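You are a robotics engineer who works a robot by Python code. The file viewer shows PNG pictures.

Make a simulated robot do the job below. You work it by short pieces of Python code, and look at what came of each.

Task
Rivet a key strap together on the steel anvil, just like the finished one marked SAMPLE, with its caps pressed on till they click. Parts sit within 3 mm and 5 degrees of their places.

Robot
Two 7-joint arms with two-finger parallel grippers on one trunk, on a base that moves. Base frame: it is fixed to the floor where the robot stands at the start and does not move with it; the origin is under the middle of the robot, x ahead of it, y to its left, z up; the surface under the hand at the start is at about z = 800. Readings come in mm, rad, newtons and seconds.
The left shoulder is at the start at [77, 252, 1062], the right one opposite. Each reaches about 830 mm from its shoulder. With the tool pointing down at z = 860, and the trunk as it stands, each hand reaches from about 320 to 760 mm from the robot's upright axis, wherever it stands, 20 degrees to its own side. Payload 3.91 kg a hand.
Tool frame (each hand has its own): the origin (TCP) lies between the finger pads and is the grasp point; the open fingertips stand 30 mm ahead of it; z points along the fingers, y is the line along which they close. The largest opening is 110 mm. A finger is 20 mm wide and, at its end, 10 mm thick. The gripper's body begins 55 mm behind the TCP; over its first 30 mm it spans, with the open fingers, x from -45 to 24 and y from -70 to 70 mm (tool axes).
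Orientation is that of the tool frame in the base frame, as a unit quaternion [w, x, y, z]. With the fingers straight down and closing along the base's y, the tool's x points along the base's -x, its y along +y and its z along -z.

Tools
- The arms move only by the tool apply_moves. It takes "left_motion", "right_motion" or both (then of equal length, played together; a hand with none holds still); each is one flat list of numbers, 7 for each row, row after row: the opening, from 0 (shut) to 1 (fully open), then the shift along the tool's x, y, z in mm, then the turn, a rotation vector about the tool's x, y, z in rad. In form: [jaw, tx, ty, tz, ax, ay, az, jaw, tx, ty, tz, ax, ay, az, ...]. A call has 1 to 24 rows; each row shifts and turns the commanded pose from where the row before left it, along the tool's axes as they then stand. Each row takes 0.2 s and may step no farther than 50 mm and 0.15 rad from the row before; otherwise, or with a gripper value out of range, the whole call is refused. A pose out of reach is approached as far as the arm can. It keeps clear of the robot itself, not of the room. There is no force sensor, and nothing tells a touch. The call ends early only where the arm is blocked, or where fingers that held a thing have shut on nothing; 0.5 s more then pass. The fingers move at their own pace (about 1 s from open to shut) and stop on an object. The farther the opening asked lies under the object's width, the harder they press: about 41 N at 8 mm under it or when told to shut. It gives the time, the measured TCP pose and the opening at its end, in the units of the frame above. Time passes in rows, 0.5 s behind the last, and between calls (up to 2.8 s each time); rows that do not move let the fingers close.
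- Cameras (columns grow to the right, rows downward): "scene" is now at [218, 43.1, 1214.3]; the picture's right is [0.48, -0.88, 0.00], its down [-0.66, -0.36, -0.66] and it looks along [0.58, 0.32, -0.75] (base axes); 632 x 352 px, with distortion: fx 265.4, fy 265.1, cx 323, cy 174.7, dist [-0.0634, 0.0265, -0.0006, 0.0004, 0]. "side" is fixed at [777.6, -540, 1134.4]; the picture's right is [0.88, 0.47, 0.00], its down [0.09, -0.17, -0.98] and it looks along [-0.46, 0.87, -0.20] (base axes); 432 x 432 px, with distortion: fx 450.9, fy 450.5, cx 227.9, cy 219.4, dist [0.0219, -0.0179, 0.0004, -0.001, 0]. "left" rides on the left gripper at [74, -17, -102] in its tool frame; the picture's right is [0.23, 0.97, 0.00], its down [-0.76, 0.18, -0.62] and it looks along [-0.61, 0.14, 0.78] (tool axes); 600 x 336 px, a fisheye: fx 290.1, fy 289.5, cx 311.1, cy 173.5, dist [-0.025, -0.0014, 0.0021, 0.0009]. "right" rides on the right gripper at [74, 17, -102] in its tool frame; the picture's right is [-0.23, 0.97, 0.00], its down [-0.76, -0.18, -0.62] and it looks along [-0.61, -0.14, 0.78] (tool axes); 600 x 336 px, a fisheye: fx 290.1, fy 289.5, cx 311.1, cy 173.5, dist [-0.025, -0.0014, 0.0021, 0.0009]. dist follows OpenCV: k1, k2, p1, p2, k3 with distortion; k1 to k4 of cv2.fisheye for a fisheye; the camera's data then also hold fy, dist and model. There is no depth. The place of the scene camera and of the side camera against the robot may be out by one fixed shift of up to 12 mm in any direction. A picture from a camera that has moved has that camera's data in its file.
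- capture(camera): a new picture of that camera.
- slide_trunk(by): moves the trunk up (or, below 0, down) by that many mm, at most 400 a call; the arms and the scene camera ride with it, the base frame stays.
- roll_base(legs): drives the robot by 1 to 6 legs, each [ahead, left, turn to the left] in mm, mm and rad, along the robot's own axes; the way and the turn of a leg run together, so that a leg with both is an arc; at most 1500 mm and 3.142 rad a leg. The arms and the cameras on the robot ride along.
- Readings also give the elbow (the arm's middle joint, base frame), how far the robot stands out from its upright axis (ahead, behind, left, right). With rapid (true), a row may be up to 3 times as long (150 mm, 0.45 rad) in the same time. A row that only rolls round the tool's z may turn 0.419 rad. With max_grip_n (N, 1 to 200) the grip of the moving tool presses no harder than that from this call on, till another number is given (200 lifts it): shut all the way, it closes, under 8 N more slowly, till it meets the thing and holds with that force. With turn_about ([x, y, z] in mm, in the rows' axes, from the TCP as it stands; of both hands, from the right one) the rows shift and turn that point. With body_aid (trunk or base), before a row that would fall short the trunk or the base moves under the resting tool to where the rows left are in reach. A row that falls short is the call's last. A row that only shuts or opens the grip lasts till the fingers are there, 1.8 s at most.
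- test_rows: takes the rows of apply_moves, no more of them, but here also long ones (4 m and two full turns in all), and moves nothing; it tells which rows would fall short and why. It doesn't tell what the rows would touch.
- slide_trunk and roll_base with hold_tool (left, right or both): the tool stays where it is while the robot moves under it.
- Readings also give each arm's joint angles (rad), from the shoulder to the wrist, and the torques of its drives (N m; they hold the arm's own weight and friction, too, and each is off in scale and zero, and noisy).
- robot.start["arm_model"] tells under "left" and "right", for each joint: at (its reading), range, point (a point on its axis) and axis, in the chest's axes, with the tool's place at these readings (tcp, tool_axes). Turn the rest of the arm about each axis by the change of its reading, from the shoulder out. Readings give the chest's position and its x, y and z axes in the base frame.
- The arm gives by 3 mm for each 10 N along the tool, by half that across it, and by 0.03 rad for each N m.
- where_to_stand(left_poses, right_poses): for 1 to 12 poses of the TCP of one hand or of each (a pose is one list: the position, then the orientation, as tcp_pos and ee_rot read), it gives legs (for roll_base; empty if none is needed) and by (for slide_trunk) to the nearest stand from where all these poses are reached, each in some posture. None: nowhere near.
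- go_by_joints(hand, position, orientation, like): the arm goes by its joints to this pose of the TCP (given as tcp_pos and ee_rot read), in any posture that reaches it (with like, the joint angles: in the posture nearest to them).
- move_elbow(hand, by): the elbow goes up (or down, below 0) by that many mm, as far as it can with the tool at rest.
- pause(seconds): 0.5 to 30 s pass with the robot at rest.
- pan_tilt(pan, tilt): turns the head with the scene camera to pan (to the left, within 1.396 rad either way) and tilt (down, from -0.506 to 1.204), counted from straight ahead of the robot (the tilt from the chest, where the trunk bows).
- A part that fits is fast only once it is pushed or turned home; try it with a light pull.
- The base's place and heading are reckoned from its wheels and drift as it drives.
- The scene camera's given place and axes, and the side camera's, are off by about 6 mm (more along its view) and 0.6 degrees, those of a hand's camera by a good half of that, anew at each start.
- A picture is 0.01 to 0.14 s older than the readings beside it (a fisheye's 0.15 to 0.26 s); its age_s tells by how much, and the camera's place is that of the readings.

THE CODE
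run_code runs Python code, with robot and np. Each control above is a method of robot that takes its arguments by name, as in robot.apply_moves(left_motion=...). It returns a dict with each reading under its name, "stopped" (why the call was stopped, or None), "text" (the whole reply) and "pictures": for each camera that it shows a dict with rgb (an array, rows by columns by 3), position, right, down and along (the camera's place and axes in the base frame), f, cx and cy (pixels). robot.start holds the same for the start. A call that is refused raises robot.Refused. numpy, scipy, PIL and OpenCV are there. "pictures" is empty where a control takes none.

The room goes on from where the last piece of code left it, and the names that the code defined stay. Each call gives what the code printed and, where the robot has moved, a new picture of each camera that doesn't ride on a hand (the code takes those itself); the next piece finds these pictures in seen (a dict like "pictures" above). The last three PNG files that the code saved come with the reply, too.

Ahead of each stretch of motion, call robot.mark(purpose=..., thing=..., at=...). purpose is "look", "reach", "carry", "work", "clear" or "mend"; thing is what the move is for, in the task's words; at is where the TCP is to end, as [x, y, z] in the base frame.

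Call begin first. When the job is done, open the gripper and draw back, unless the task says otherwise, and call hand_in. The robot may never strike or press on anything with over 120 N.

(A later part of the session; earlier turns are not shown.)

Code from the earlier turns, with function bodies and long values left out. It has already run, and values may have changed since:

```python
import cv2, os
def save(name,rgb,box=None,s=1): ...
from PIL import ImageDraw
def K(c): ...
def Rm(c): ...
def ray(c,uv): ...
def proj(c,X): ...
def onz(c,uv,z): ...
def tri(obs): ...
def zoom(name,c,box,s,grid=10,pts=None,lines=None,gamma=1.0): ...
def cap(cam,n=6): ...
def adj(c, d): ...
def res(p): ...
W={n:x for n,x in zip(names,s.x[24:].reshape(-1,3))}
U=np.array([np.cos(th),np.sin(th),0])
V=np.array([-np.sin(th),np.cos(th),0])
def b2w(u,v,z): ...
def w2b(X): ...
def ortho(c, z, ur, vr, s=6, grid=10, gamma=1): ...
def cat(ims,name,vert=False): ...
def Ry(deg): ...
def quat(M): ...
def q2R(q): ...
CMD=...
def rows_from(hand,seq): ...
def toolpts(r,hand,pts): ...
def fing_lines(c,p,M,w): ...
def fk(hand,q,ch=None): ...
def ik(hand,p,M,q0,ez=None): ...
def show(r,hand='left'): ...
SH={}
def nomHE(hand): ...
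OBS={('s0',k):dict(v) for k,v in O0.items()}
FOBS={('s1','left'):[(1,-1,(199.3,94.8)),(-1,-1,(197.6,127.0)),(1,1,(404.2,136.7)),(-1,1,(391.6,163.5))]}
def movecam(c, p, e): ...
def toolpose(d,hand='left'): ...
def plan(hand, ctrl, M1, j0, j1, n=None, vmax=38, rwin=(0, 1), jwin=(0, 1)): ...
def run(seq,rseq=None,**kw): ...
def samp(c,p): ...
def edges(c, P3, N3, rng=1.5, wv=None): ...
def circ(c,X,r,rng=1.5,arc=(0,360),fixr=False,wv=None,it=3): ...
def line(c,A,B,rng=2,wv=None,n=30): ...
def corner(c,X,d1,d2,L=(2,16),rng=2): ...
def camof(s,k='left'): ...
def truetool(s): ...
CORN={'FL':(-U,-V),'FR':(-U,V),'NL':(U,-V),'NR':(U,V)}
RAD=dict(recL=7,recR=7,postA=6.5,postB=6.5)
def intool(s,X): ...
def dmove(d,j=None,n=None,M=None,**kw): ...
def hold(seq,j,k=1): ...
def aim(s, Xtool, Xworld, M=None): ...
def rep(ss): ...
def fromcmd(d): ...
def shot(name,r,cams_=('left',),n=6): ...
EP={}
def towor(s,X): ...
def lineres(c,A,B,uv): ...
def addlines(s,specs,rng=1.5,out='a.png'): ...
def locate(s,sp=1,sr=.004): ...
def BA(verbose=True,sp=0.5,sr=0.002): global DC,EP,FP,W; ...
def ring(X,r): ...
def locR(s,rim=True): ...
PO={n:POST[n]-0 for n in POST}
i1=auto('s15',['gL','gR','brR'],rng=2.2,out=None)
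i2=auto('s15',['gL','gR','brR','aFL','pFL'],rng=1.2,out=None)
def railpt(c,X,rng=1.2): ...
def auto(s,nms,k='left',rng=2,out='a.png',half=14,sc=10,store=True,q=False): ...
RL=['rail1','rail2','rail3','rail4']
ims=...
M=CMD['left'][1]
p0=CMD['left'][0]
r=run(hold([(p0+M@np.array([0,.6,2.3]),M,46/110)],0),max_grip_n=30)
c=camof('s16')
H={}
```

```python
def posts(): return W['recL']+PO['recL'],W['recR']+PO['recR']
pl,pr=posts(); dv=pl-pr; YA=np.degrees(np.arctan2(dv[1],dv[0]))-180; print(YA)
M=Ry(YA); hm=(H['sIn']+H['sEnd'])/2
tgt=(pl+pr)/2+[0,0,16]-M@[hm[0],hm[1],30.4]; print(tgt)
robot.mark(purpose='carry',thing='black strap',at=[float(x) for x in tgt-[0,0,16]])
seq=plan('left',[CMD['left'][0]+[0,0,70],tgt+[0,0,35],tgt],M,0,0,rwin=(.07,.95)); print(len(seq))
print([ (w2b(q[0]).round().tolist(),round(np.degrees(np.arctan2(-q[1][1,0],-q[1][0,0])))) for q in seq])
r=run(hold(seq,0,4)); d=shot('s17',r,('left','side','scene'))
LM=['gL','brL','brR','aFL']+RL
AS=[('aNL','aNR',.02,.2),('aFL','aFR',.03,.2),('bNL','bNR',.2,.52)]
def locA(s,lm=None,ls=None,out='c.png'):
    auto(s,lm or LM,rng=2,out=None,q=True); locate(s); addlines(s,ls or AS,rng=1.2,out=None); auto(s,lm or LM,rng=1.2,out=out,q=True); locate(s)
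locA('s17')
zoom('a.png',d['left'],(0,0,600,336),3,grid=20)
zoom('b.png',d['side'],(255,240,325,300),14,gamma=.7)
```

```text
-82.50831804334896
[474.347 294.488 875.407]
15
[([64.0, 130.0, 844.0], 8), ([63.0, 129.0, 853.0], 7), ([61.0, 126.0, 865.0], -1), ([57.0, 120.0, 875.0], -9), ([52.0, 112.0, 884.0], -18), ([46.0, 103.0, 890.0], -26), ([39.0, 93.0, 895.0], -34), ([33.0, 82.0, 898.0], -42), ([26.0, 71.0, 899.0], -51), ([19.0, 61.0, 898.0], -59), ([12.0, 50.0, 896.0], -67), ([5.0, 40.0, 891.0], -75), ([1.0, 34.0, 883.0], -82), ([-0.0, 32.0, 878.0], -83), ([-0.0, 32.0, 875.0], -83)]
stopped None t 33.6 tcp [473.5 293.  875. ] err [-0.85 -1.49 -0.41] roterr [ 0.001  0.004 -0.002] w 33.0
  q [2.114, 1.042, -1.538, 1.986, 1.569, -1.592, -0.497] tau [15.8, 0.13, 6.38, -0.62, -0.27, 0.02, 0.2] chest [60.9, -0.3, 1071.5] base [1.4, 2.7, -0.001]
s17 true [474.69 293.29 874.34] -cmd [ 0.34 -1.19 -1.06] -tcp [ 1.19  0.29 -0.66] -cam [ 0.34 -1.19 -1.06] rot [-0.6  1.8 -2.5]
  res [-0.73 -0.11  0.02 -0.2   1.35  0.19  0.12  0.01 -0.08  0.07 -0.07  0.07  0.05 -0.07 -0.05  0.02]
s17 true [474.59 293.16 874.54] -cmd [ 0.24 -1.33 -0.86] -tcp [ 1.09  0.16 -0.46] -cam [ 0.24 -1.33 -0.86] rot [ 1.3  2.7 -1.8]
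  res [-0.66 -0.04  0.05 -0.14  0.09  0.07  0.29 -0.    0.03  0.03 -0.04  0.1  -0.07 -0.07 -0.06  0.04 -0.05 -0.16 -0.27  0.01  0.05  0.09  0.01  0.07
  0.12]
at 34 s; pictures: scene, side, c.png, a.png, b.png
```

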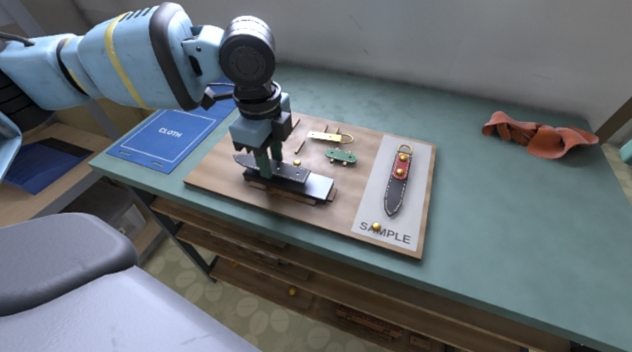

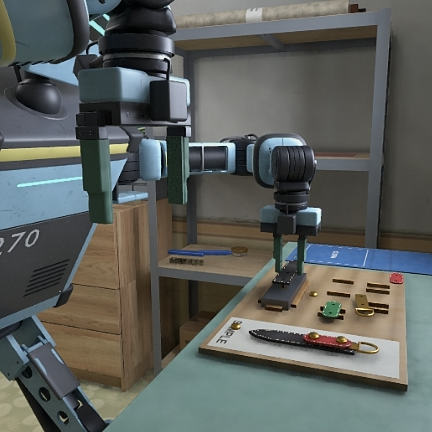

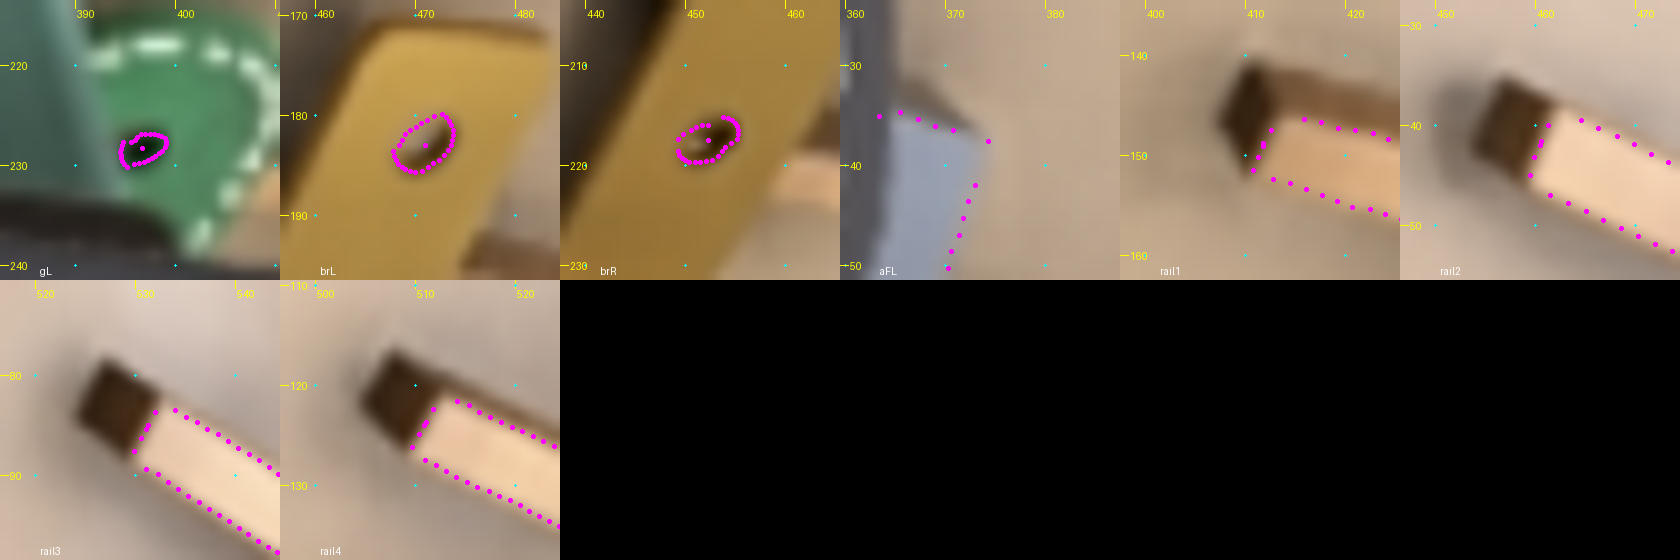

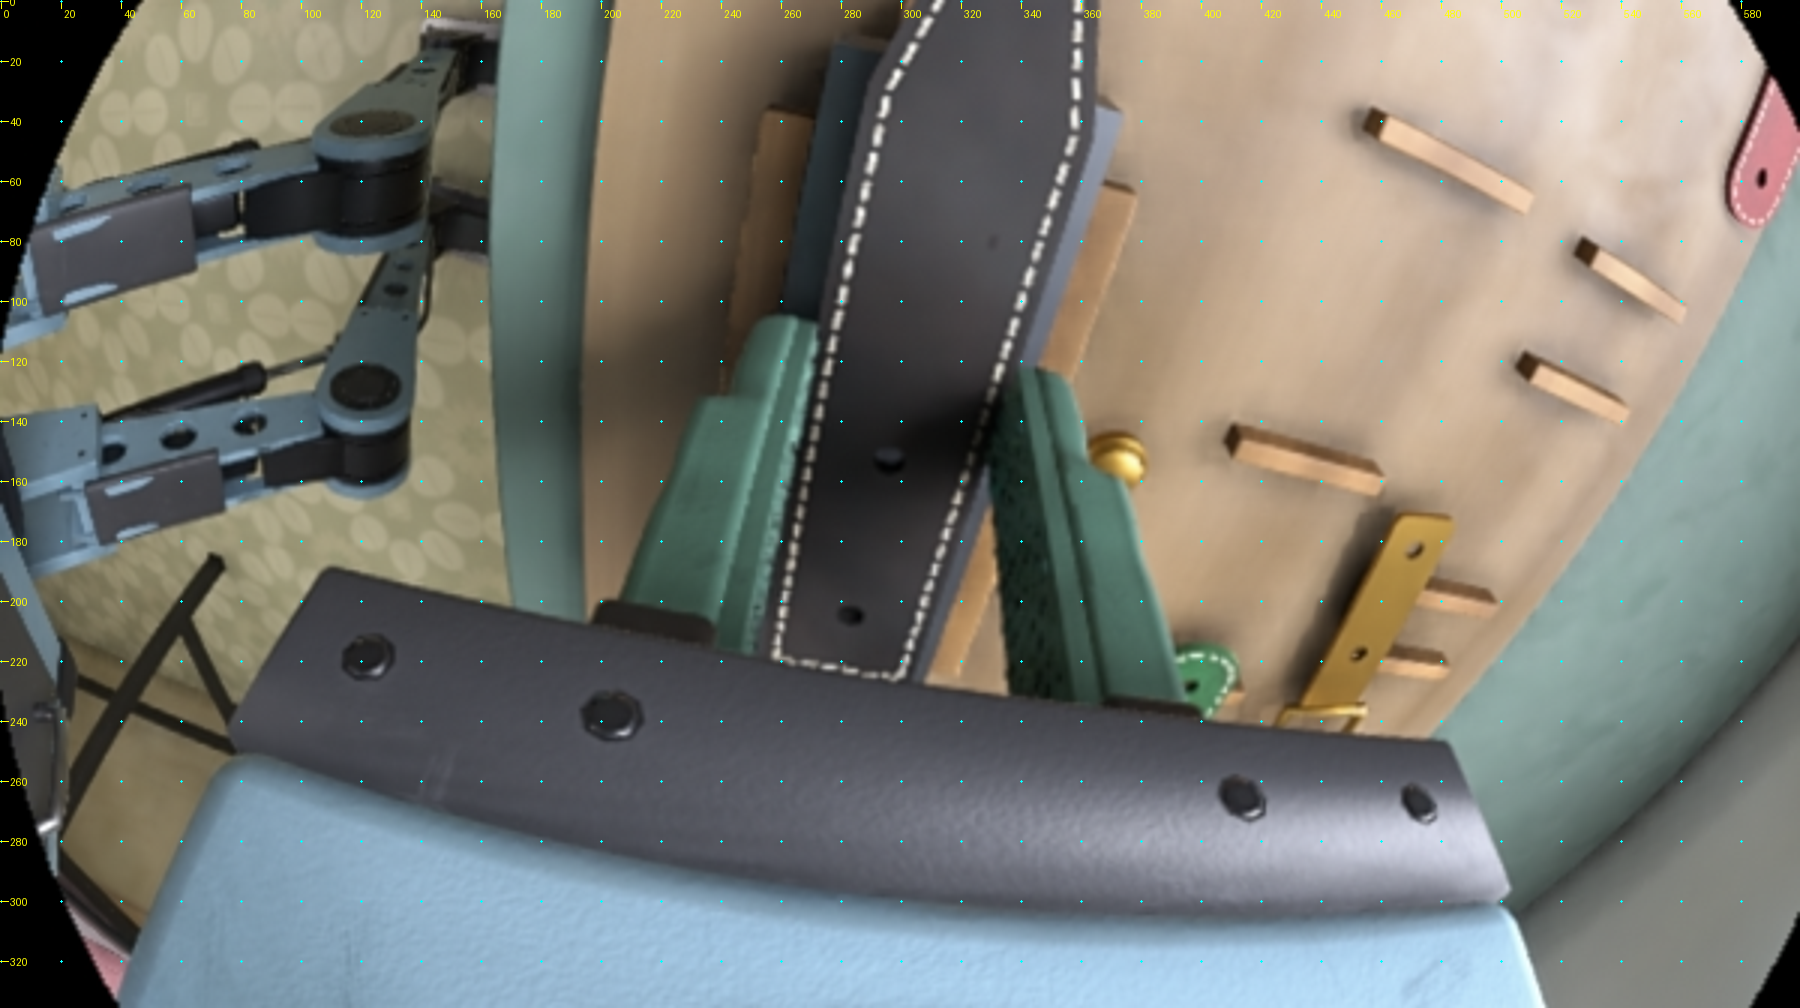

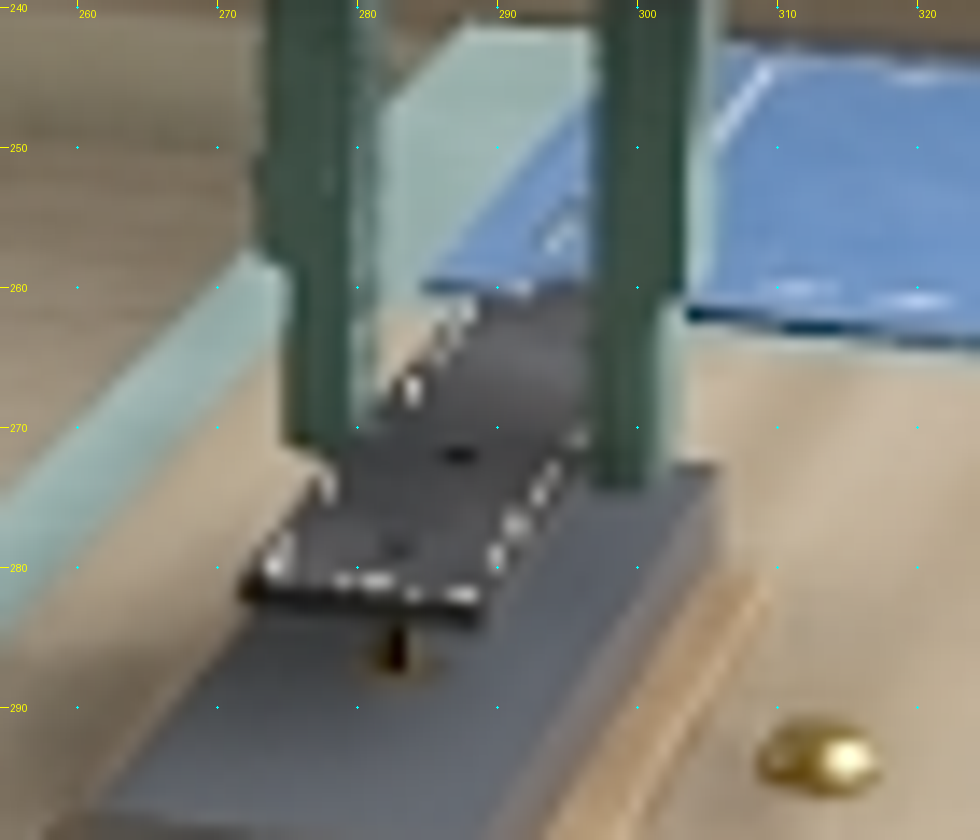

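```python
from scipy.ndimage import gaussian_filter
def shift(c0,c1,uv,h=8):
    u,v=np.round(uv).astype(int); f=lambda c:(lambda g:(g-gaussian_filter(g,2.5)).astype(np.float32))(np.asarray(c['rgb']).mean(2))[max(v-h,0):v+h+1,u-h:u+h+1].copy()
    try: cc,Wp=cv2.findTransformECC(f(c0),f(c1),np.eye(2,3,dtype=np.float32),cv2.MOTION_TRANSLATION,(3,100,1e-5),None,1); return Wp[:,2].round(2),round(cc,2)
    except Exception: return None
for uv in [(302,22),(357,30),(288,60),(280,221),(283,205)]: print(uv,shift(SH['s16']['left'],SH['s17']['left'],uv,5))
def holes(s,H):
    c=camof(s); out={}
    for n in H:
        X,r_,E,m=circ(c,towor(s,H[n]),2.75,1.0); out[n]=intool(s,X); print(n,out[n],'was',H[n],proj(c,X),'r %.2f med %.2f'%(r_,m))
    return out
def offs(s,HL,HR):
    pl,pr=posts(); a=pl-towor(s,HL); b=pr-towor(s,HR)
    print('post-hole (u,v,z) L',np.array([a@U,a@V,a[2]]).round(2),'R',np.array([b@U,b@V,b[2]]).round(2)); m=(a+b)/2; m[2]=0
    return m,((b-a)@U)/40
H17=holes('s17',H); print(offs('s17',H17['sIn'],H17['sEnd']))
cat([zoom(None,SH[s_]['left'],(245,140,335,232),9,gamma=g) for s_,g in (('s16',1),('s17',.5))],'a.png')
cat([zoom(None,SH[s_]['left'],(275,0,375,90),8,gamma=g) for s_,g in (('s16',.7),('s17',.7))],'b.png')
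```

```text
(302, 22) (array([ 0.05, -0.06], dtype=float32), 0.99)
(357, 30) (array([ 0.06, -0.03], dtype=float32), 0.99)
(288, 60) (array([-0.02, -0.07], dtype=float32), 0.98)
(280, 221) (array([-0.02,  0.34], dtype=float32), 0.88)
(283, 205) (array([ 0.53, -0.01], dtype=float32), 0.94)
sIn [-12.061  -0.032  25.452] was [-12.105  -0.098  25.452] [295.994 153.129] r 2.77 med 0.08
sEnd [-52.034  -0.07   25.487] was [-52.019  -0.082  25.487] [282.877 204.736] r 2.74 med 0.09
post-hole (u,v,z) L [ -0.04   1.25 -20.07] R [  0.07   1.33 -19.96]
(array([-0.156,  1.282,  0.   ]), np.float64(0.0027630265406712756))
at 34 s; pictures: a.png, b.png
```

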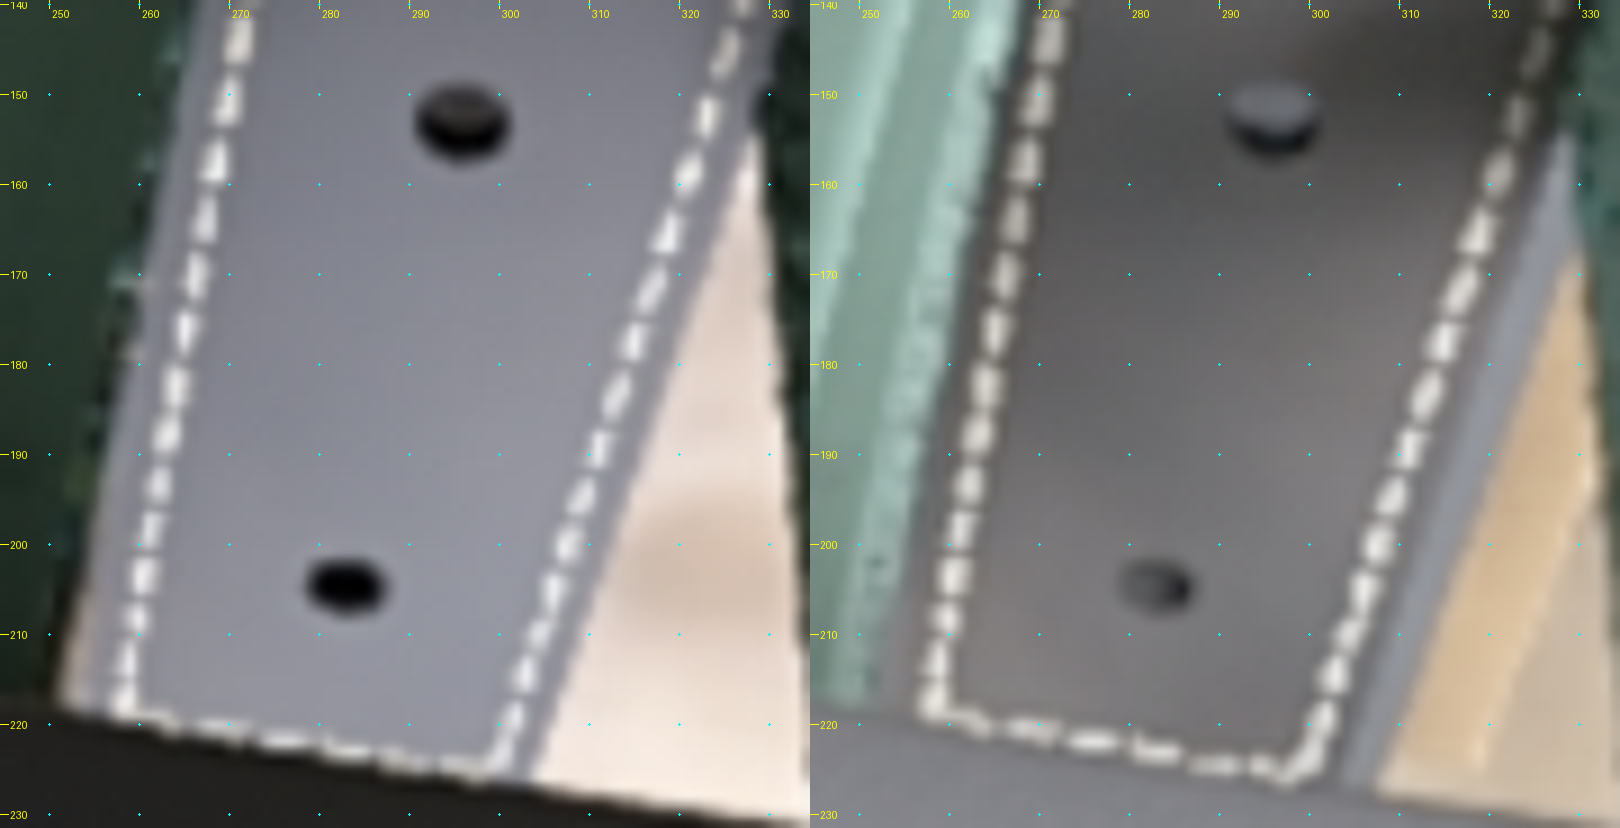

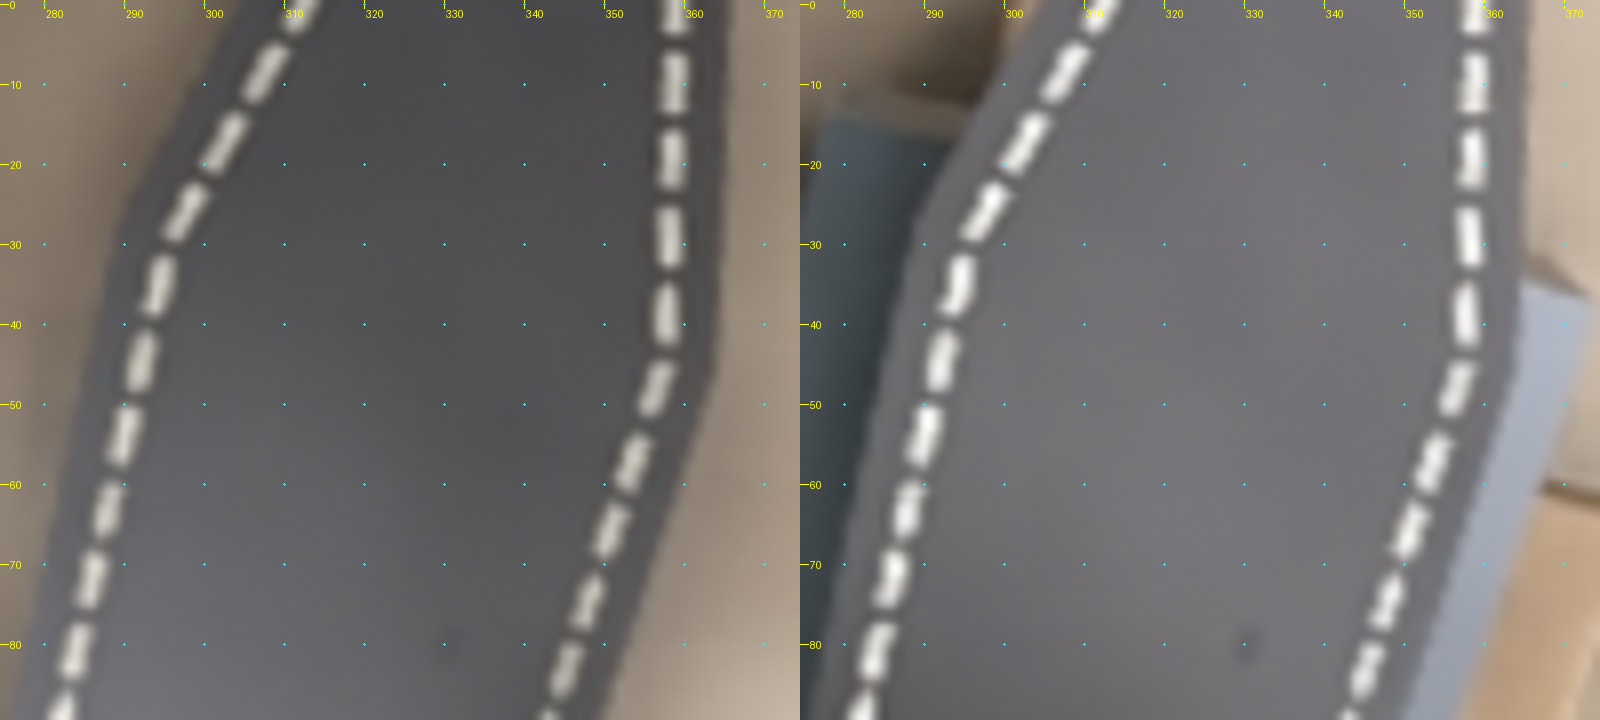

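```python
M=CMD['left'][1]; p0=CMD['left'][0]
r=run(hold([(p0+1.1*V+[0,0,-.6],M,0)],0,4)); d=shot('s18',r,('left',))
LM=['brL','brR','aFL','redR']+RL
locA('s18'); H18=holes('s18',H); print(offs('s18',H['sIn'],H['sEnd']))
zoom('a.png',d['left'],(245,140,335,232),9,gamma=.5)
```

```text
stopped None t 34.7 tcp [474.1 294.6 874.8] err [-0.1  -0.98 -0.01] roterr [ 0.001  0.004 -0.002] w 33.0
  q [2.114, 1.047, -1.538, 1.988, 1.569, -1.592, -0.499] tau [15.49, 0.36, 6.22, -0.18, -0.31, 0.06, 0.18] chest [60.9, -0.3, 1071.5] base [1.4, 2.7, -0.001]
s18 true [474.24 294.04 873.9 ] -cmd [ 0.04 -1.54 -0.91] -tcp [ 0.14 -0.56 -0.9 ] -cam [ 0.04 -1.54 -0.91] rot [2.4 1.1 1.3]
  res [-0.12 -0.09  0.59  0.01 -0.02  0.15  0.06  0.12 -0.07 -0.01  0.11 -0.16 -0.06 -0.08 -0.08  0.06]
s18 true [473.96 294.44 874.57] -cmd [-0.24 -1.14 -0.23] -tcp [-0.14 -0.16 -0.23] -cam [-0.24 -1.14 -0.23] rot [ 2.   3.6 -1. ]
  res [ 0.05 -0.17  0.2  -0.19  0.12 -0.01  0.03  0.06  0.11  0.02 -0.12  0.14 -0.06  0.03 -0.08  0.08 -0.01 -0.17 -0.33  0.02  0.03  0.03  0.15  0.02
 -0.09]
sIn [-12.123  -0.069  25.452] was [-12.105  -0.098  25.452] [295.902 153.208] r 2.75 med 0.07
sEnd [-52.007  -0.084  25.487] was [-52.019  -0.082  25.487] [282.862 204.702] r 2.71 med 0.10
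post-hole (u,v,z) L [  0.49  -0.08 -20.09] R [  0.52  -0.06 -19.95]
(array([0.511, 0.   , 0.   ]), np.float64(0.0006256597256849679))
at 35 s; pictures: scene, side, c.png, a.png
```

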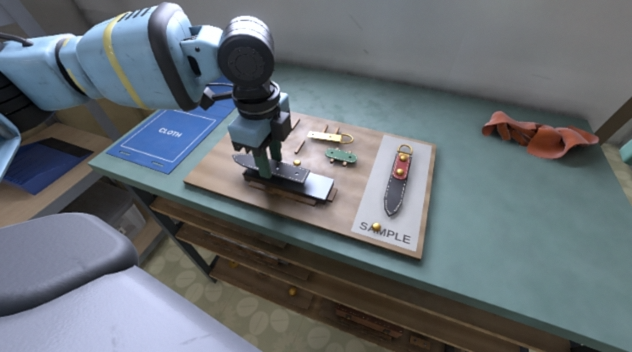

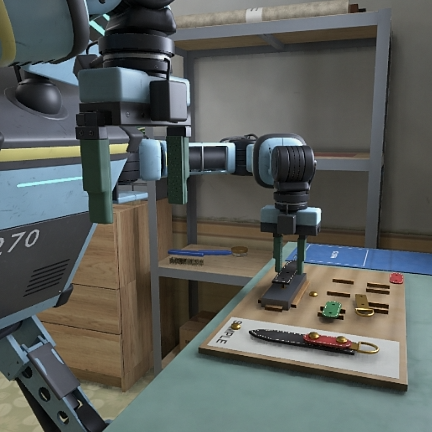

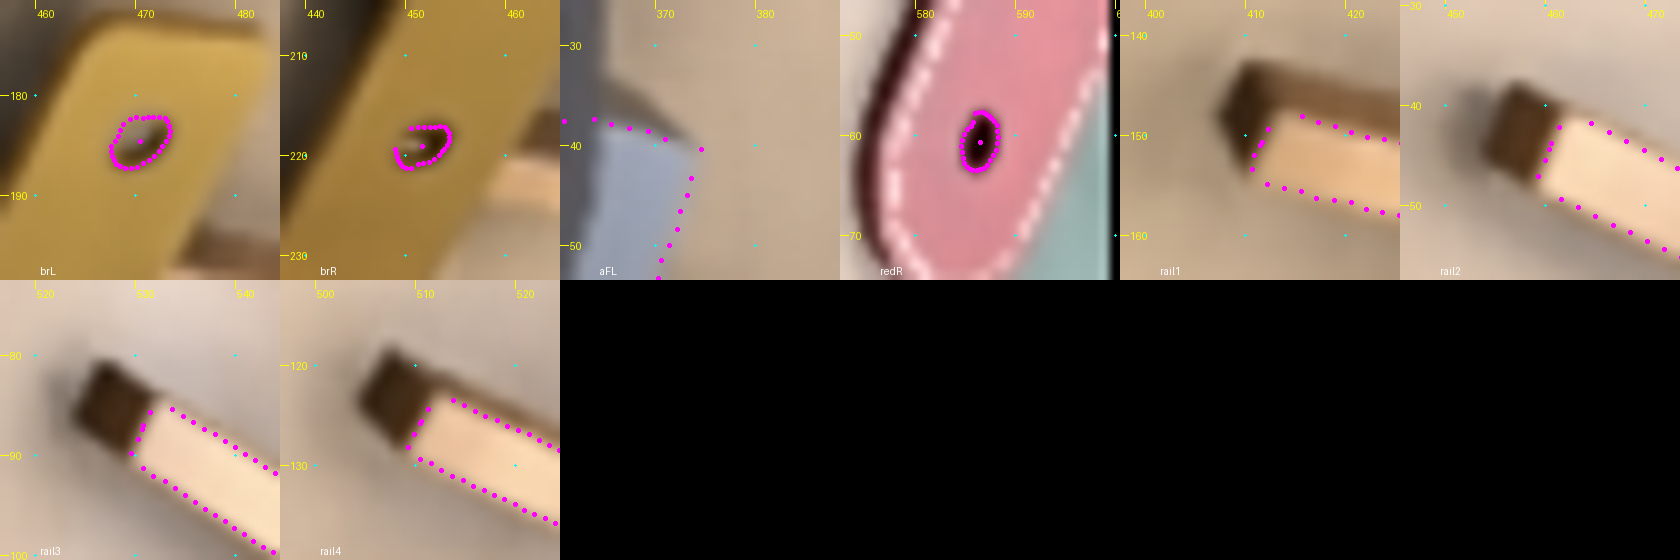

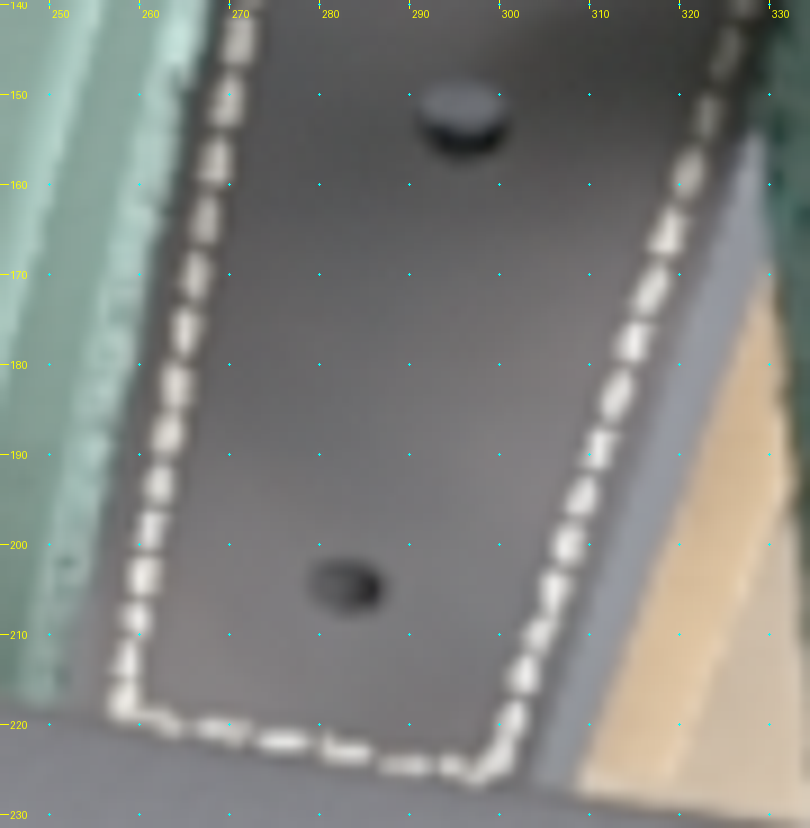

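```python
M=CMD['left'][1]; p0=CMD['left'][0]+0.4*U
r=run(hold([(p0+[0,0,-z],M,0) for z in (1,2.5,4.5,6.5)],0,3)); d=shot('s19',r,('left','side'))
locA('s19',out=None); print(offs('s19',H['sIn'],H['sEnd']))
for uv in [(302,22),(357,30),(288,60),(280,221)]: print(uv,shift(SH['s17']['left'],SH['s19']['left'],uv,5))
zoom('a.png',d['left'],(245,140,335,232),9,gamma=.5)
zoom('b.png',d['side'],(255,250,325,300),14,gamma=.7)
```

```text
stopped None t 36.2 tcp [474.8 295.4 867.9] err [ 0.2  -0.23 -0.41] roterr [ 0.001  0.004 -0.002] w 33.0
  q [2.1, 1.045, -1.541, 1.984, 1.557, -1.581, -0.503] tau [16.32, 0.15, 6.38, -0.16, -0.23, -0.01, 0.24] chest [60.9, -0.3, 1071.5] base [1.4, 2.7, -0.001]
s19 true [474.74 294.79 867.85] -cmd [ 0.14 -0.84 -0.46] -tcp [-0.06 -0.61 -0.05] -cam [ 0.14 -0.84 -0.46] rot [ 1.8  3.4 -1.1]
  res [ 0.14 -0.09 -0.32  0.11  0.07  0.13  0.04 -0.03 -0.08 -0.08  0.   -0.01  0.02 -0.08 -0.02  0.02]
s19 true [474.71 295.   867.92] -cmd [ 0.11 -0.63 -0.38] -tcp [-0.09 -0.4   0.02] -cam [ 0.11 -0.63 -0.38] rot [ 1.1  3.5 -1.7]
  res [ 0.06 -0.03  0.16 -0.15  0.12 -0.32  0.01  0.03 -0.16  0.05 -0.13  0.15 -0.07  0.01 -0.1   0.11 -0.07 -0.13 -0.18  0.07  0.1   0.12 -0.02  0.05
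  0.11]
post-hole (u,v,z) L [ -0.31  -0.52 -13.45] R [ -0.26  -0.49 -13.35]
(array([-0.218, -0.537,  0.   ]), np.float64(0.001272648530591201))
(302, 22) (array([ 0.  , -0.01], dtype=float32), 1.0)
(357, 30) (array([-0.  ,  0.01], dtype=float32), 1.0)
(288, 60) (array([0.  , 0.01], dtype=float32), 1.0)
(280, 221) (array([-0.03, -0.  ], dtype=float32), 1.0)
at 36 s; pictures: scene, side, a.png, b.png
```

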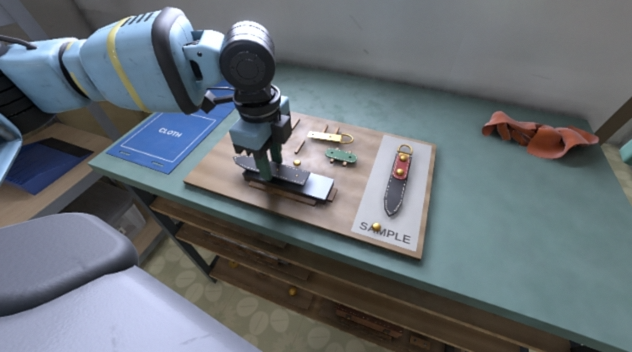

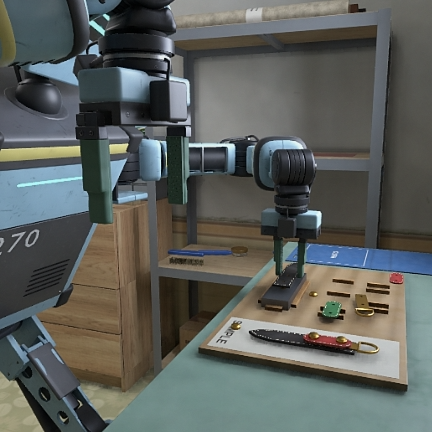

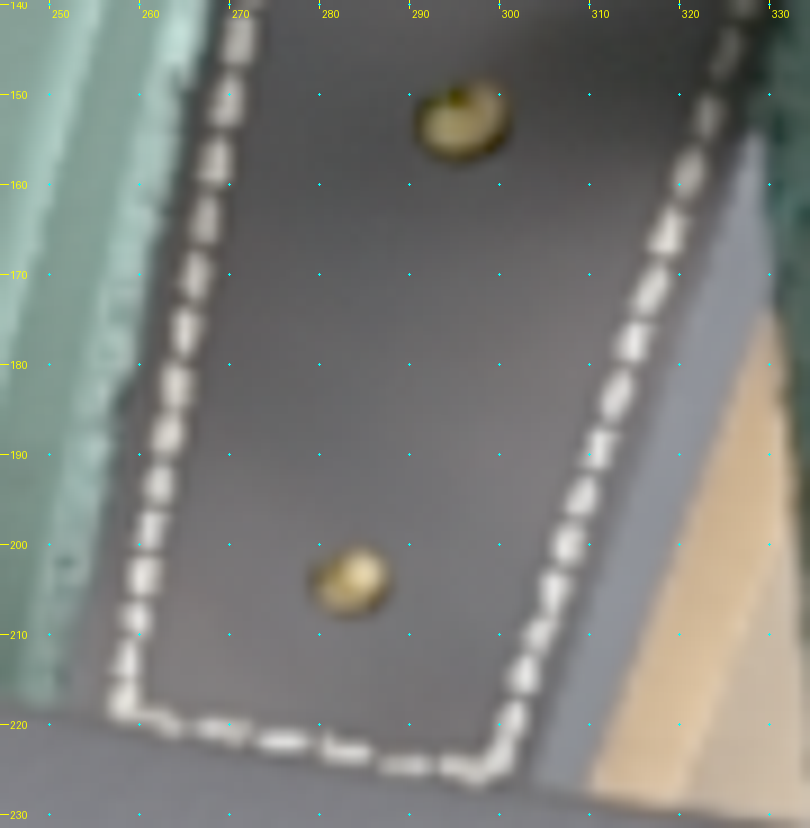

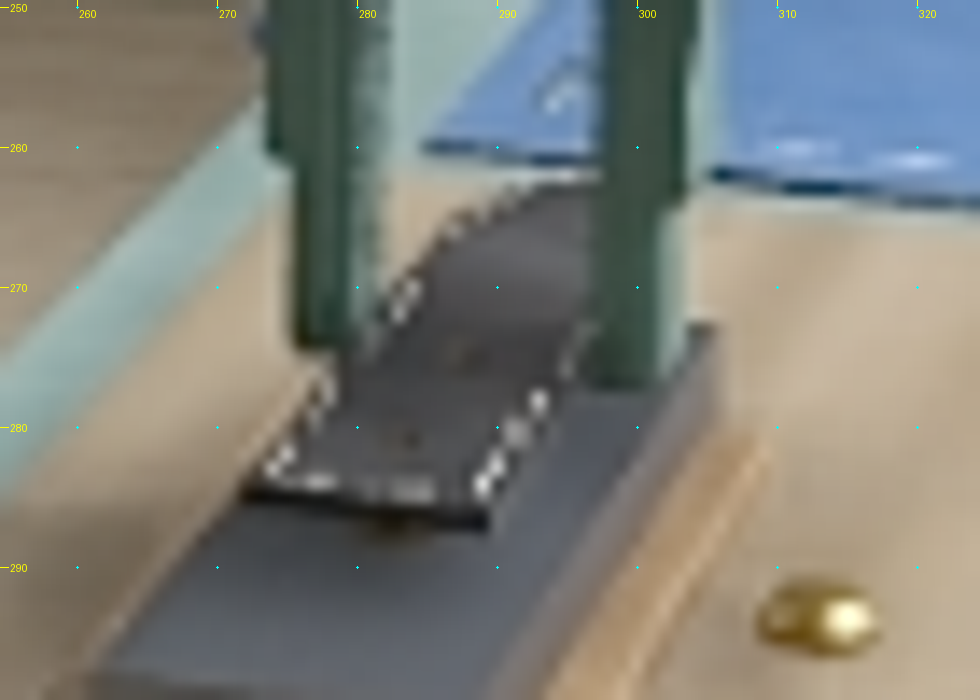

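```python
M=CMD['left'][1]; p0=CMD['left'][0]-0.2*U-0.3*V
r=run(hold([(p0+[0,0,-z],M,0) for z in (2.5,5.5,7.7,8.6)],0,2)); d=shot('s20',r,('left',))
locA('s20',out=None); print(offs('s20',H['sIn'],H['sEnd']))
if towor('s20',H['sIn'])[2]-W['recL'][2]<6:
    robot.mark(purpose='clear',thing='black strap',at=[float(x) for x in CMD['left'][0]])
    r=run(hold([],44/110)); d=shot('s21',r,('left','side','scene'))
    locA('s21',out=None)
zoom('a.png',d['left'],(245,140,335,232),10,gamma=.5)
zoom('b.png',d['left'],(0,0,600,336),3,grid=20)
zoom('c.png',d['side'],(255,250,400,330),10,gamma=.7)
```

```text
stopped None t 37.5 tcp [474.6 295.5 860.2] err [0.16 0.19 0.49] roterr [ 0.001  0.004 -0.002] w 33.0
  q [2.086, 1.045, -1.546, 1.984, 1.543, -1.567, -0.503] tau [15.81, 0.67, 6.51, 0.03, -0.27, 0.02, 0.18] chest [60.9, -0.3, 1071.5] base [1.4, 2.7, -0.001]
s20 true [474.93 295.35 860.2 ] -cmd [0.49 0.04 0.49] -tcp [ 0.33 -0.15  0.  ] -cam [0.49 0.04 0.49] rot [-1.  0. -2.]
  res [-0.22  0.07  0.15 -0.08  0.2  -0.26  0.16 -0.18 -0.07  0.13 -0.09  0.23 -0.09 -0.04 -0.02  0.09]
s20 true [474.87 295.22 860.63] -cmd [ 0.43 -0.09  0.92] -tcp [ 0.27 -0.28  0.43] -cam [ 0.43 -0.09  0.92] rot [ 0.5  2.3 -1.2]
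  res [-0.19  0.06  0.19 -0.03  0.23 -0.07  0.07 -0.02  0.08 -0.05 -0.12  0.14 -0.15 -0.04 -0.02  0.06  0.05 -0.07 -0.19  0.08  0.02 -0.03 -0.07  0.01
  0.08]
post-hole (u,v,z) L [-0.53 -0.69 -6.16] R [-0.5  -0.67 -6.09]
(array([-0.426, -0.738,  0.   ]), np.float64(0.0008222658392250759))
Traceback (most recent call last):
  File "code40", line 11, in <module>
    zoom('c.png',d['side'],(255,250,400,330),10,gamma=.7)
                 ~^^^^^^^^
KeyError: 'side'
at 38 s; pictures: scene, side, a.png, b.png
```

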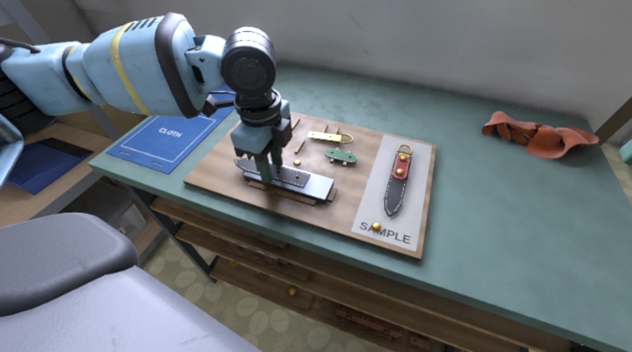

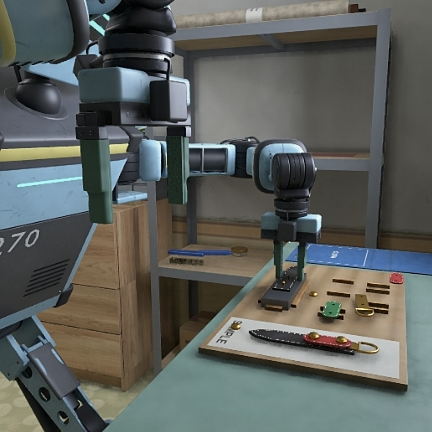

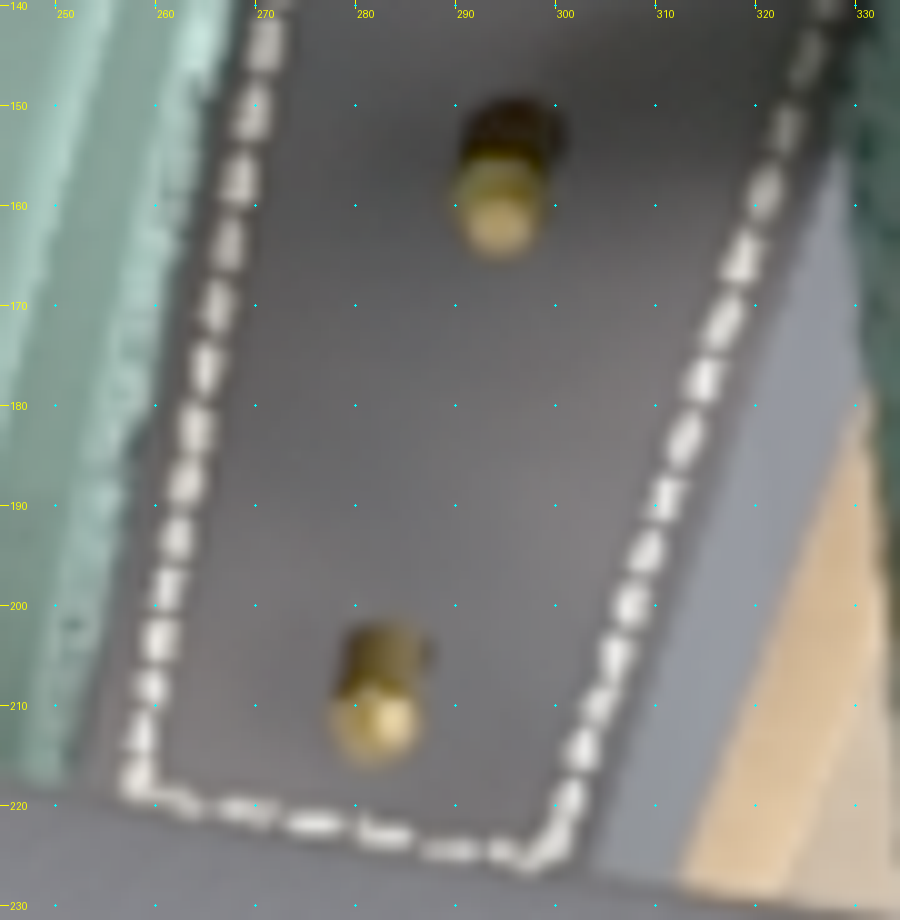

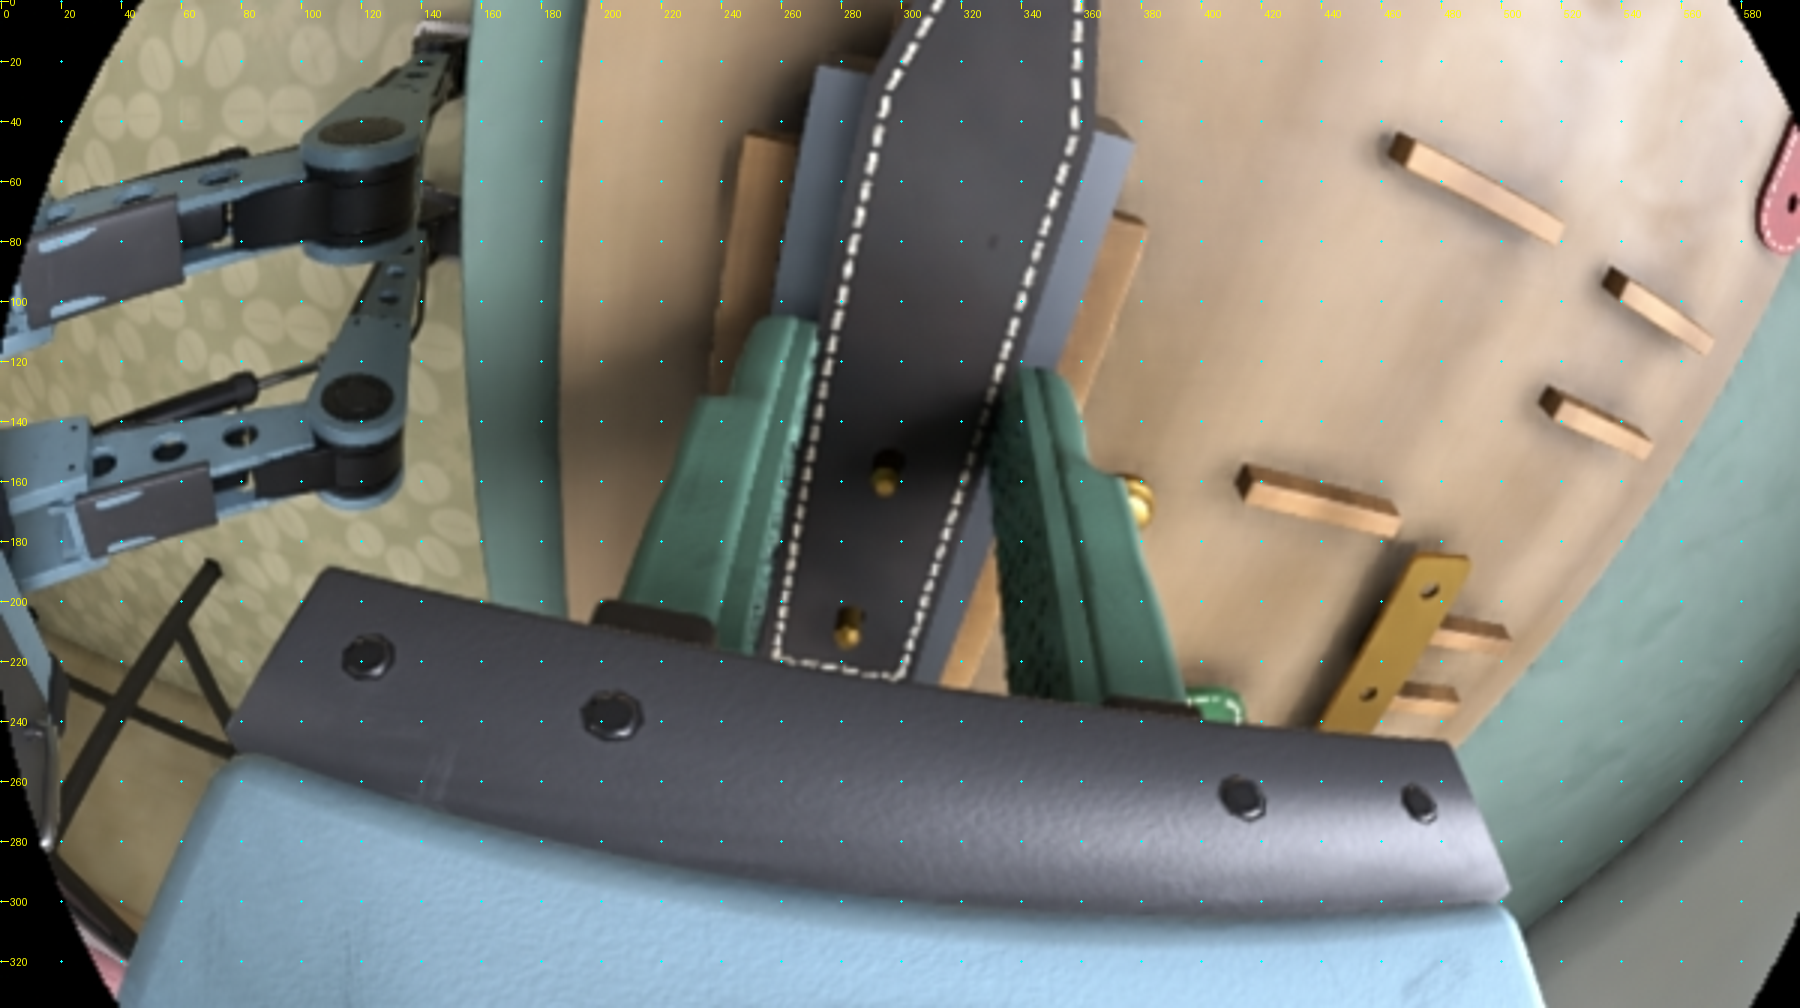

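```python
robot.mark(purpose='clear',thing='black strap',at=[float(x) for x in CMD['left'][0]])
r=run(hold([],42/110)); d=shot('s21',r,('left','side','scene'))
LM=['brL','brR','aFL']+RL
locA('s21',out=None); c=camof('s21')
for uv in [(302,22),(357,30),(288,60),(280,221)]: print(uv,shift(SH['s17']['left'],SH['s21']['left'],uv,5))
pl,pr=posts()
cat([zoom(None,c,(270,140,315,225),14,gamma=.5),zoom(None,c,(270,140,315,225),14,gamma=.5,lines=[proj(c,ring(p+[0,0,h],rr)) for p in (pl,pr) for h,rr in ((5,2.5),(13.3,1.5))])],'a.png')
zoom('c.png',d['side'],(255,250,400,330),10,gamma=.7)
cat([ortho(camof(s_),821.7,(105,195),(-90,40),6) for s_ in ('s14','s3')],'b.png')
```

```text
stopped None t 38.1 tcp [474.6 295.6 860.2] err [0.16 0.29 0.49] roterr [ 0.001  0.004 -0.002] w 41.8
  q [2.086, 1.045, -1.546, 1.984, 1.543, -1.567, -0.503] tau [16.07, 0.24, 6.38, -0.42, -0.3, 0.0, 0.19] chest [60.9, -0.3, 1071.5] base [1.4, 2.7, -0.001]
s21 true [475.07 295.1  860.18] -cmd [ 0.62 -0.2   0.47] -tcp [ 0.47 -0.5  -0.02] -cam [ 0.62 -0.2   0.47] rot [-0.2  0.2 -0.6]
  res [-0.21  0.11  0.07 -0.06  0.02  0.    0.03  0.02  0.01  0.01  0.01 -0.09  0.01  0.02]
s21 true [474.91 295.18 860.67] -cmd [ 0.47 -0.13  0.96] -tcp [ 0.31 -0.42  0.47] -cam [ 0.47 -0.13  0.96] rot [ 0.3  2.4 -0.7]
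  res [-0.14  0.08  0.18 -0.07  0.15 -0.04  0.15 -0.07 -0.07  0.12 -0.07 -0.01 -0.01  0.05  0.03 -0.06 -0.14  0.03  0.   -0.02 -0.06  0.01  0.06]
(302, 22) (array([-0.22,  0.71], dtype=float32), 0.98)
(357, 30) (array([-0.78,  0.82], dtype=float32), 0.96)
(288, 60) (array([-0.13,  0.29], dtype=float32), 0.97)
(280, 221) (array([ 0.03, -0.09], dtype=float32), 0.97)
at 38 s; pictures: scene, side, a.png, c.png, b.png
```

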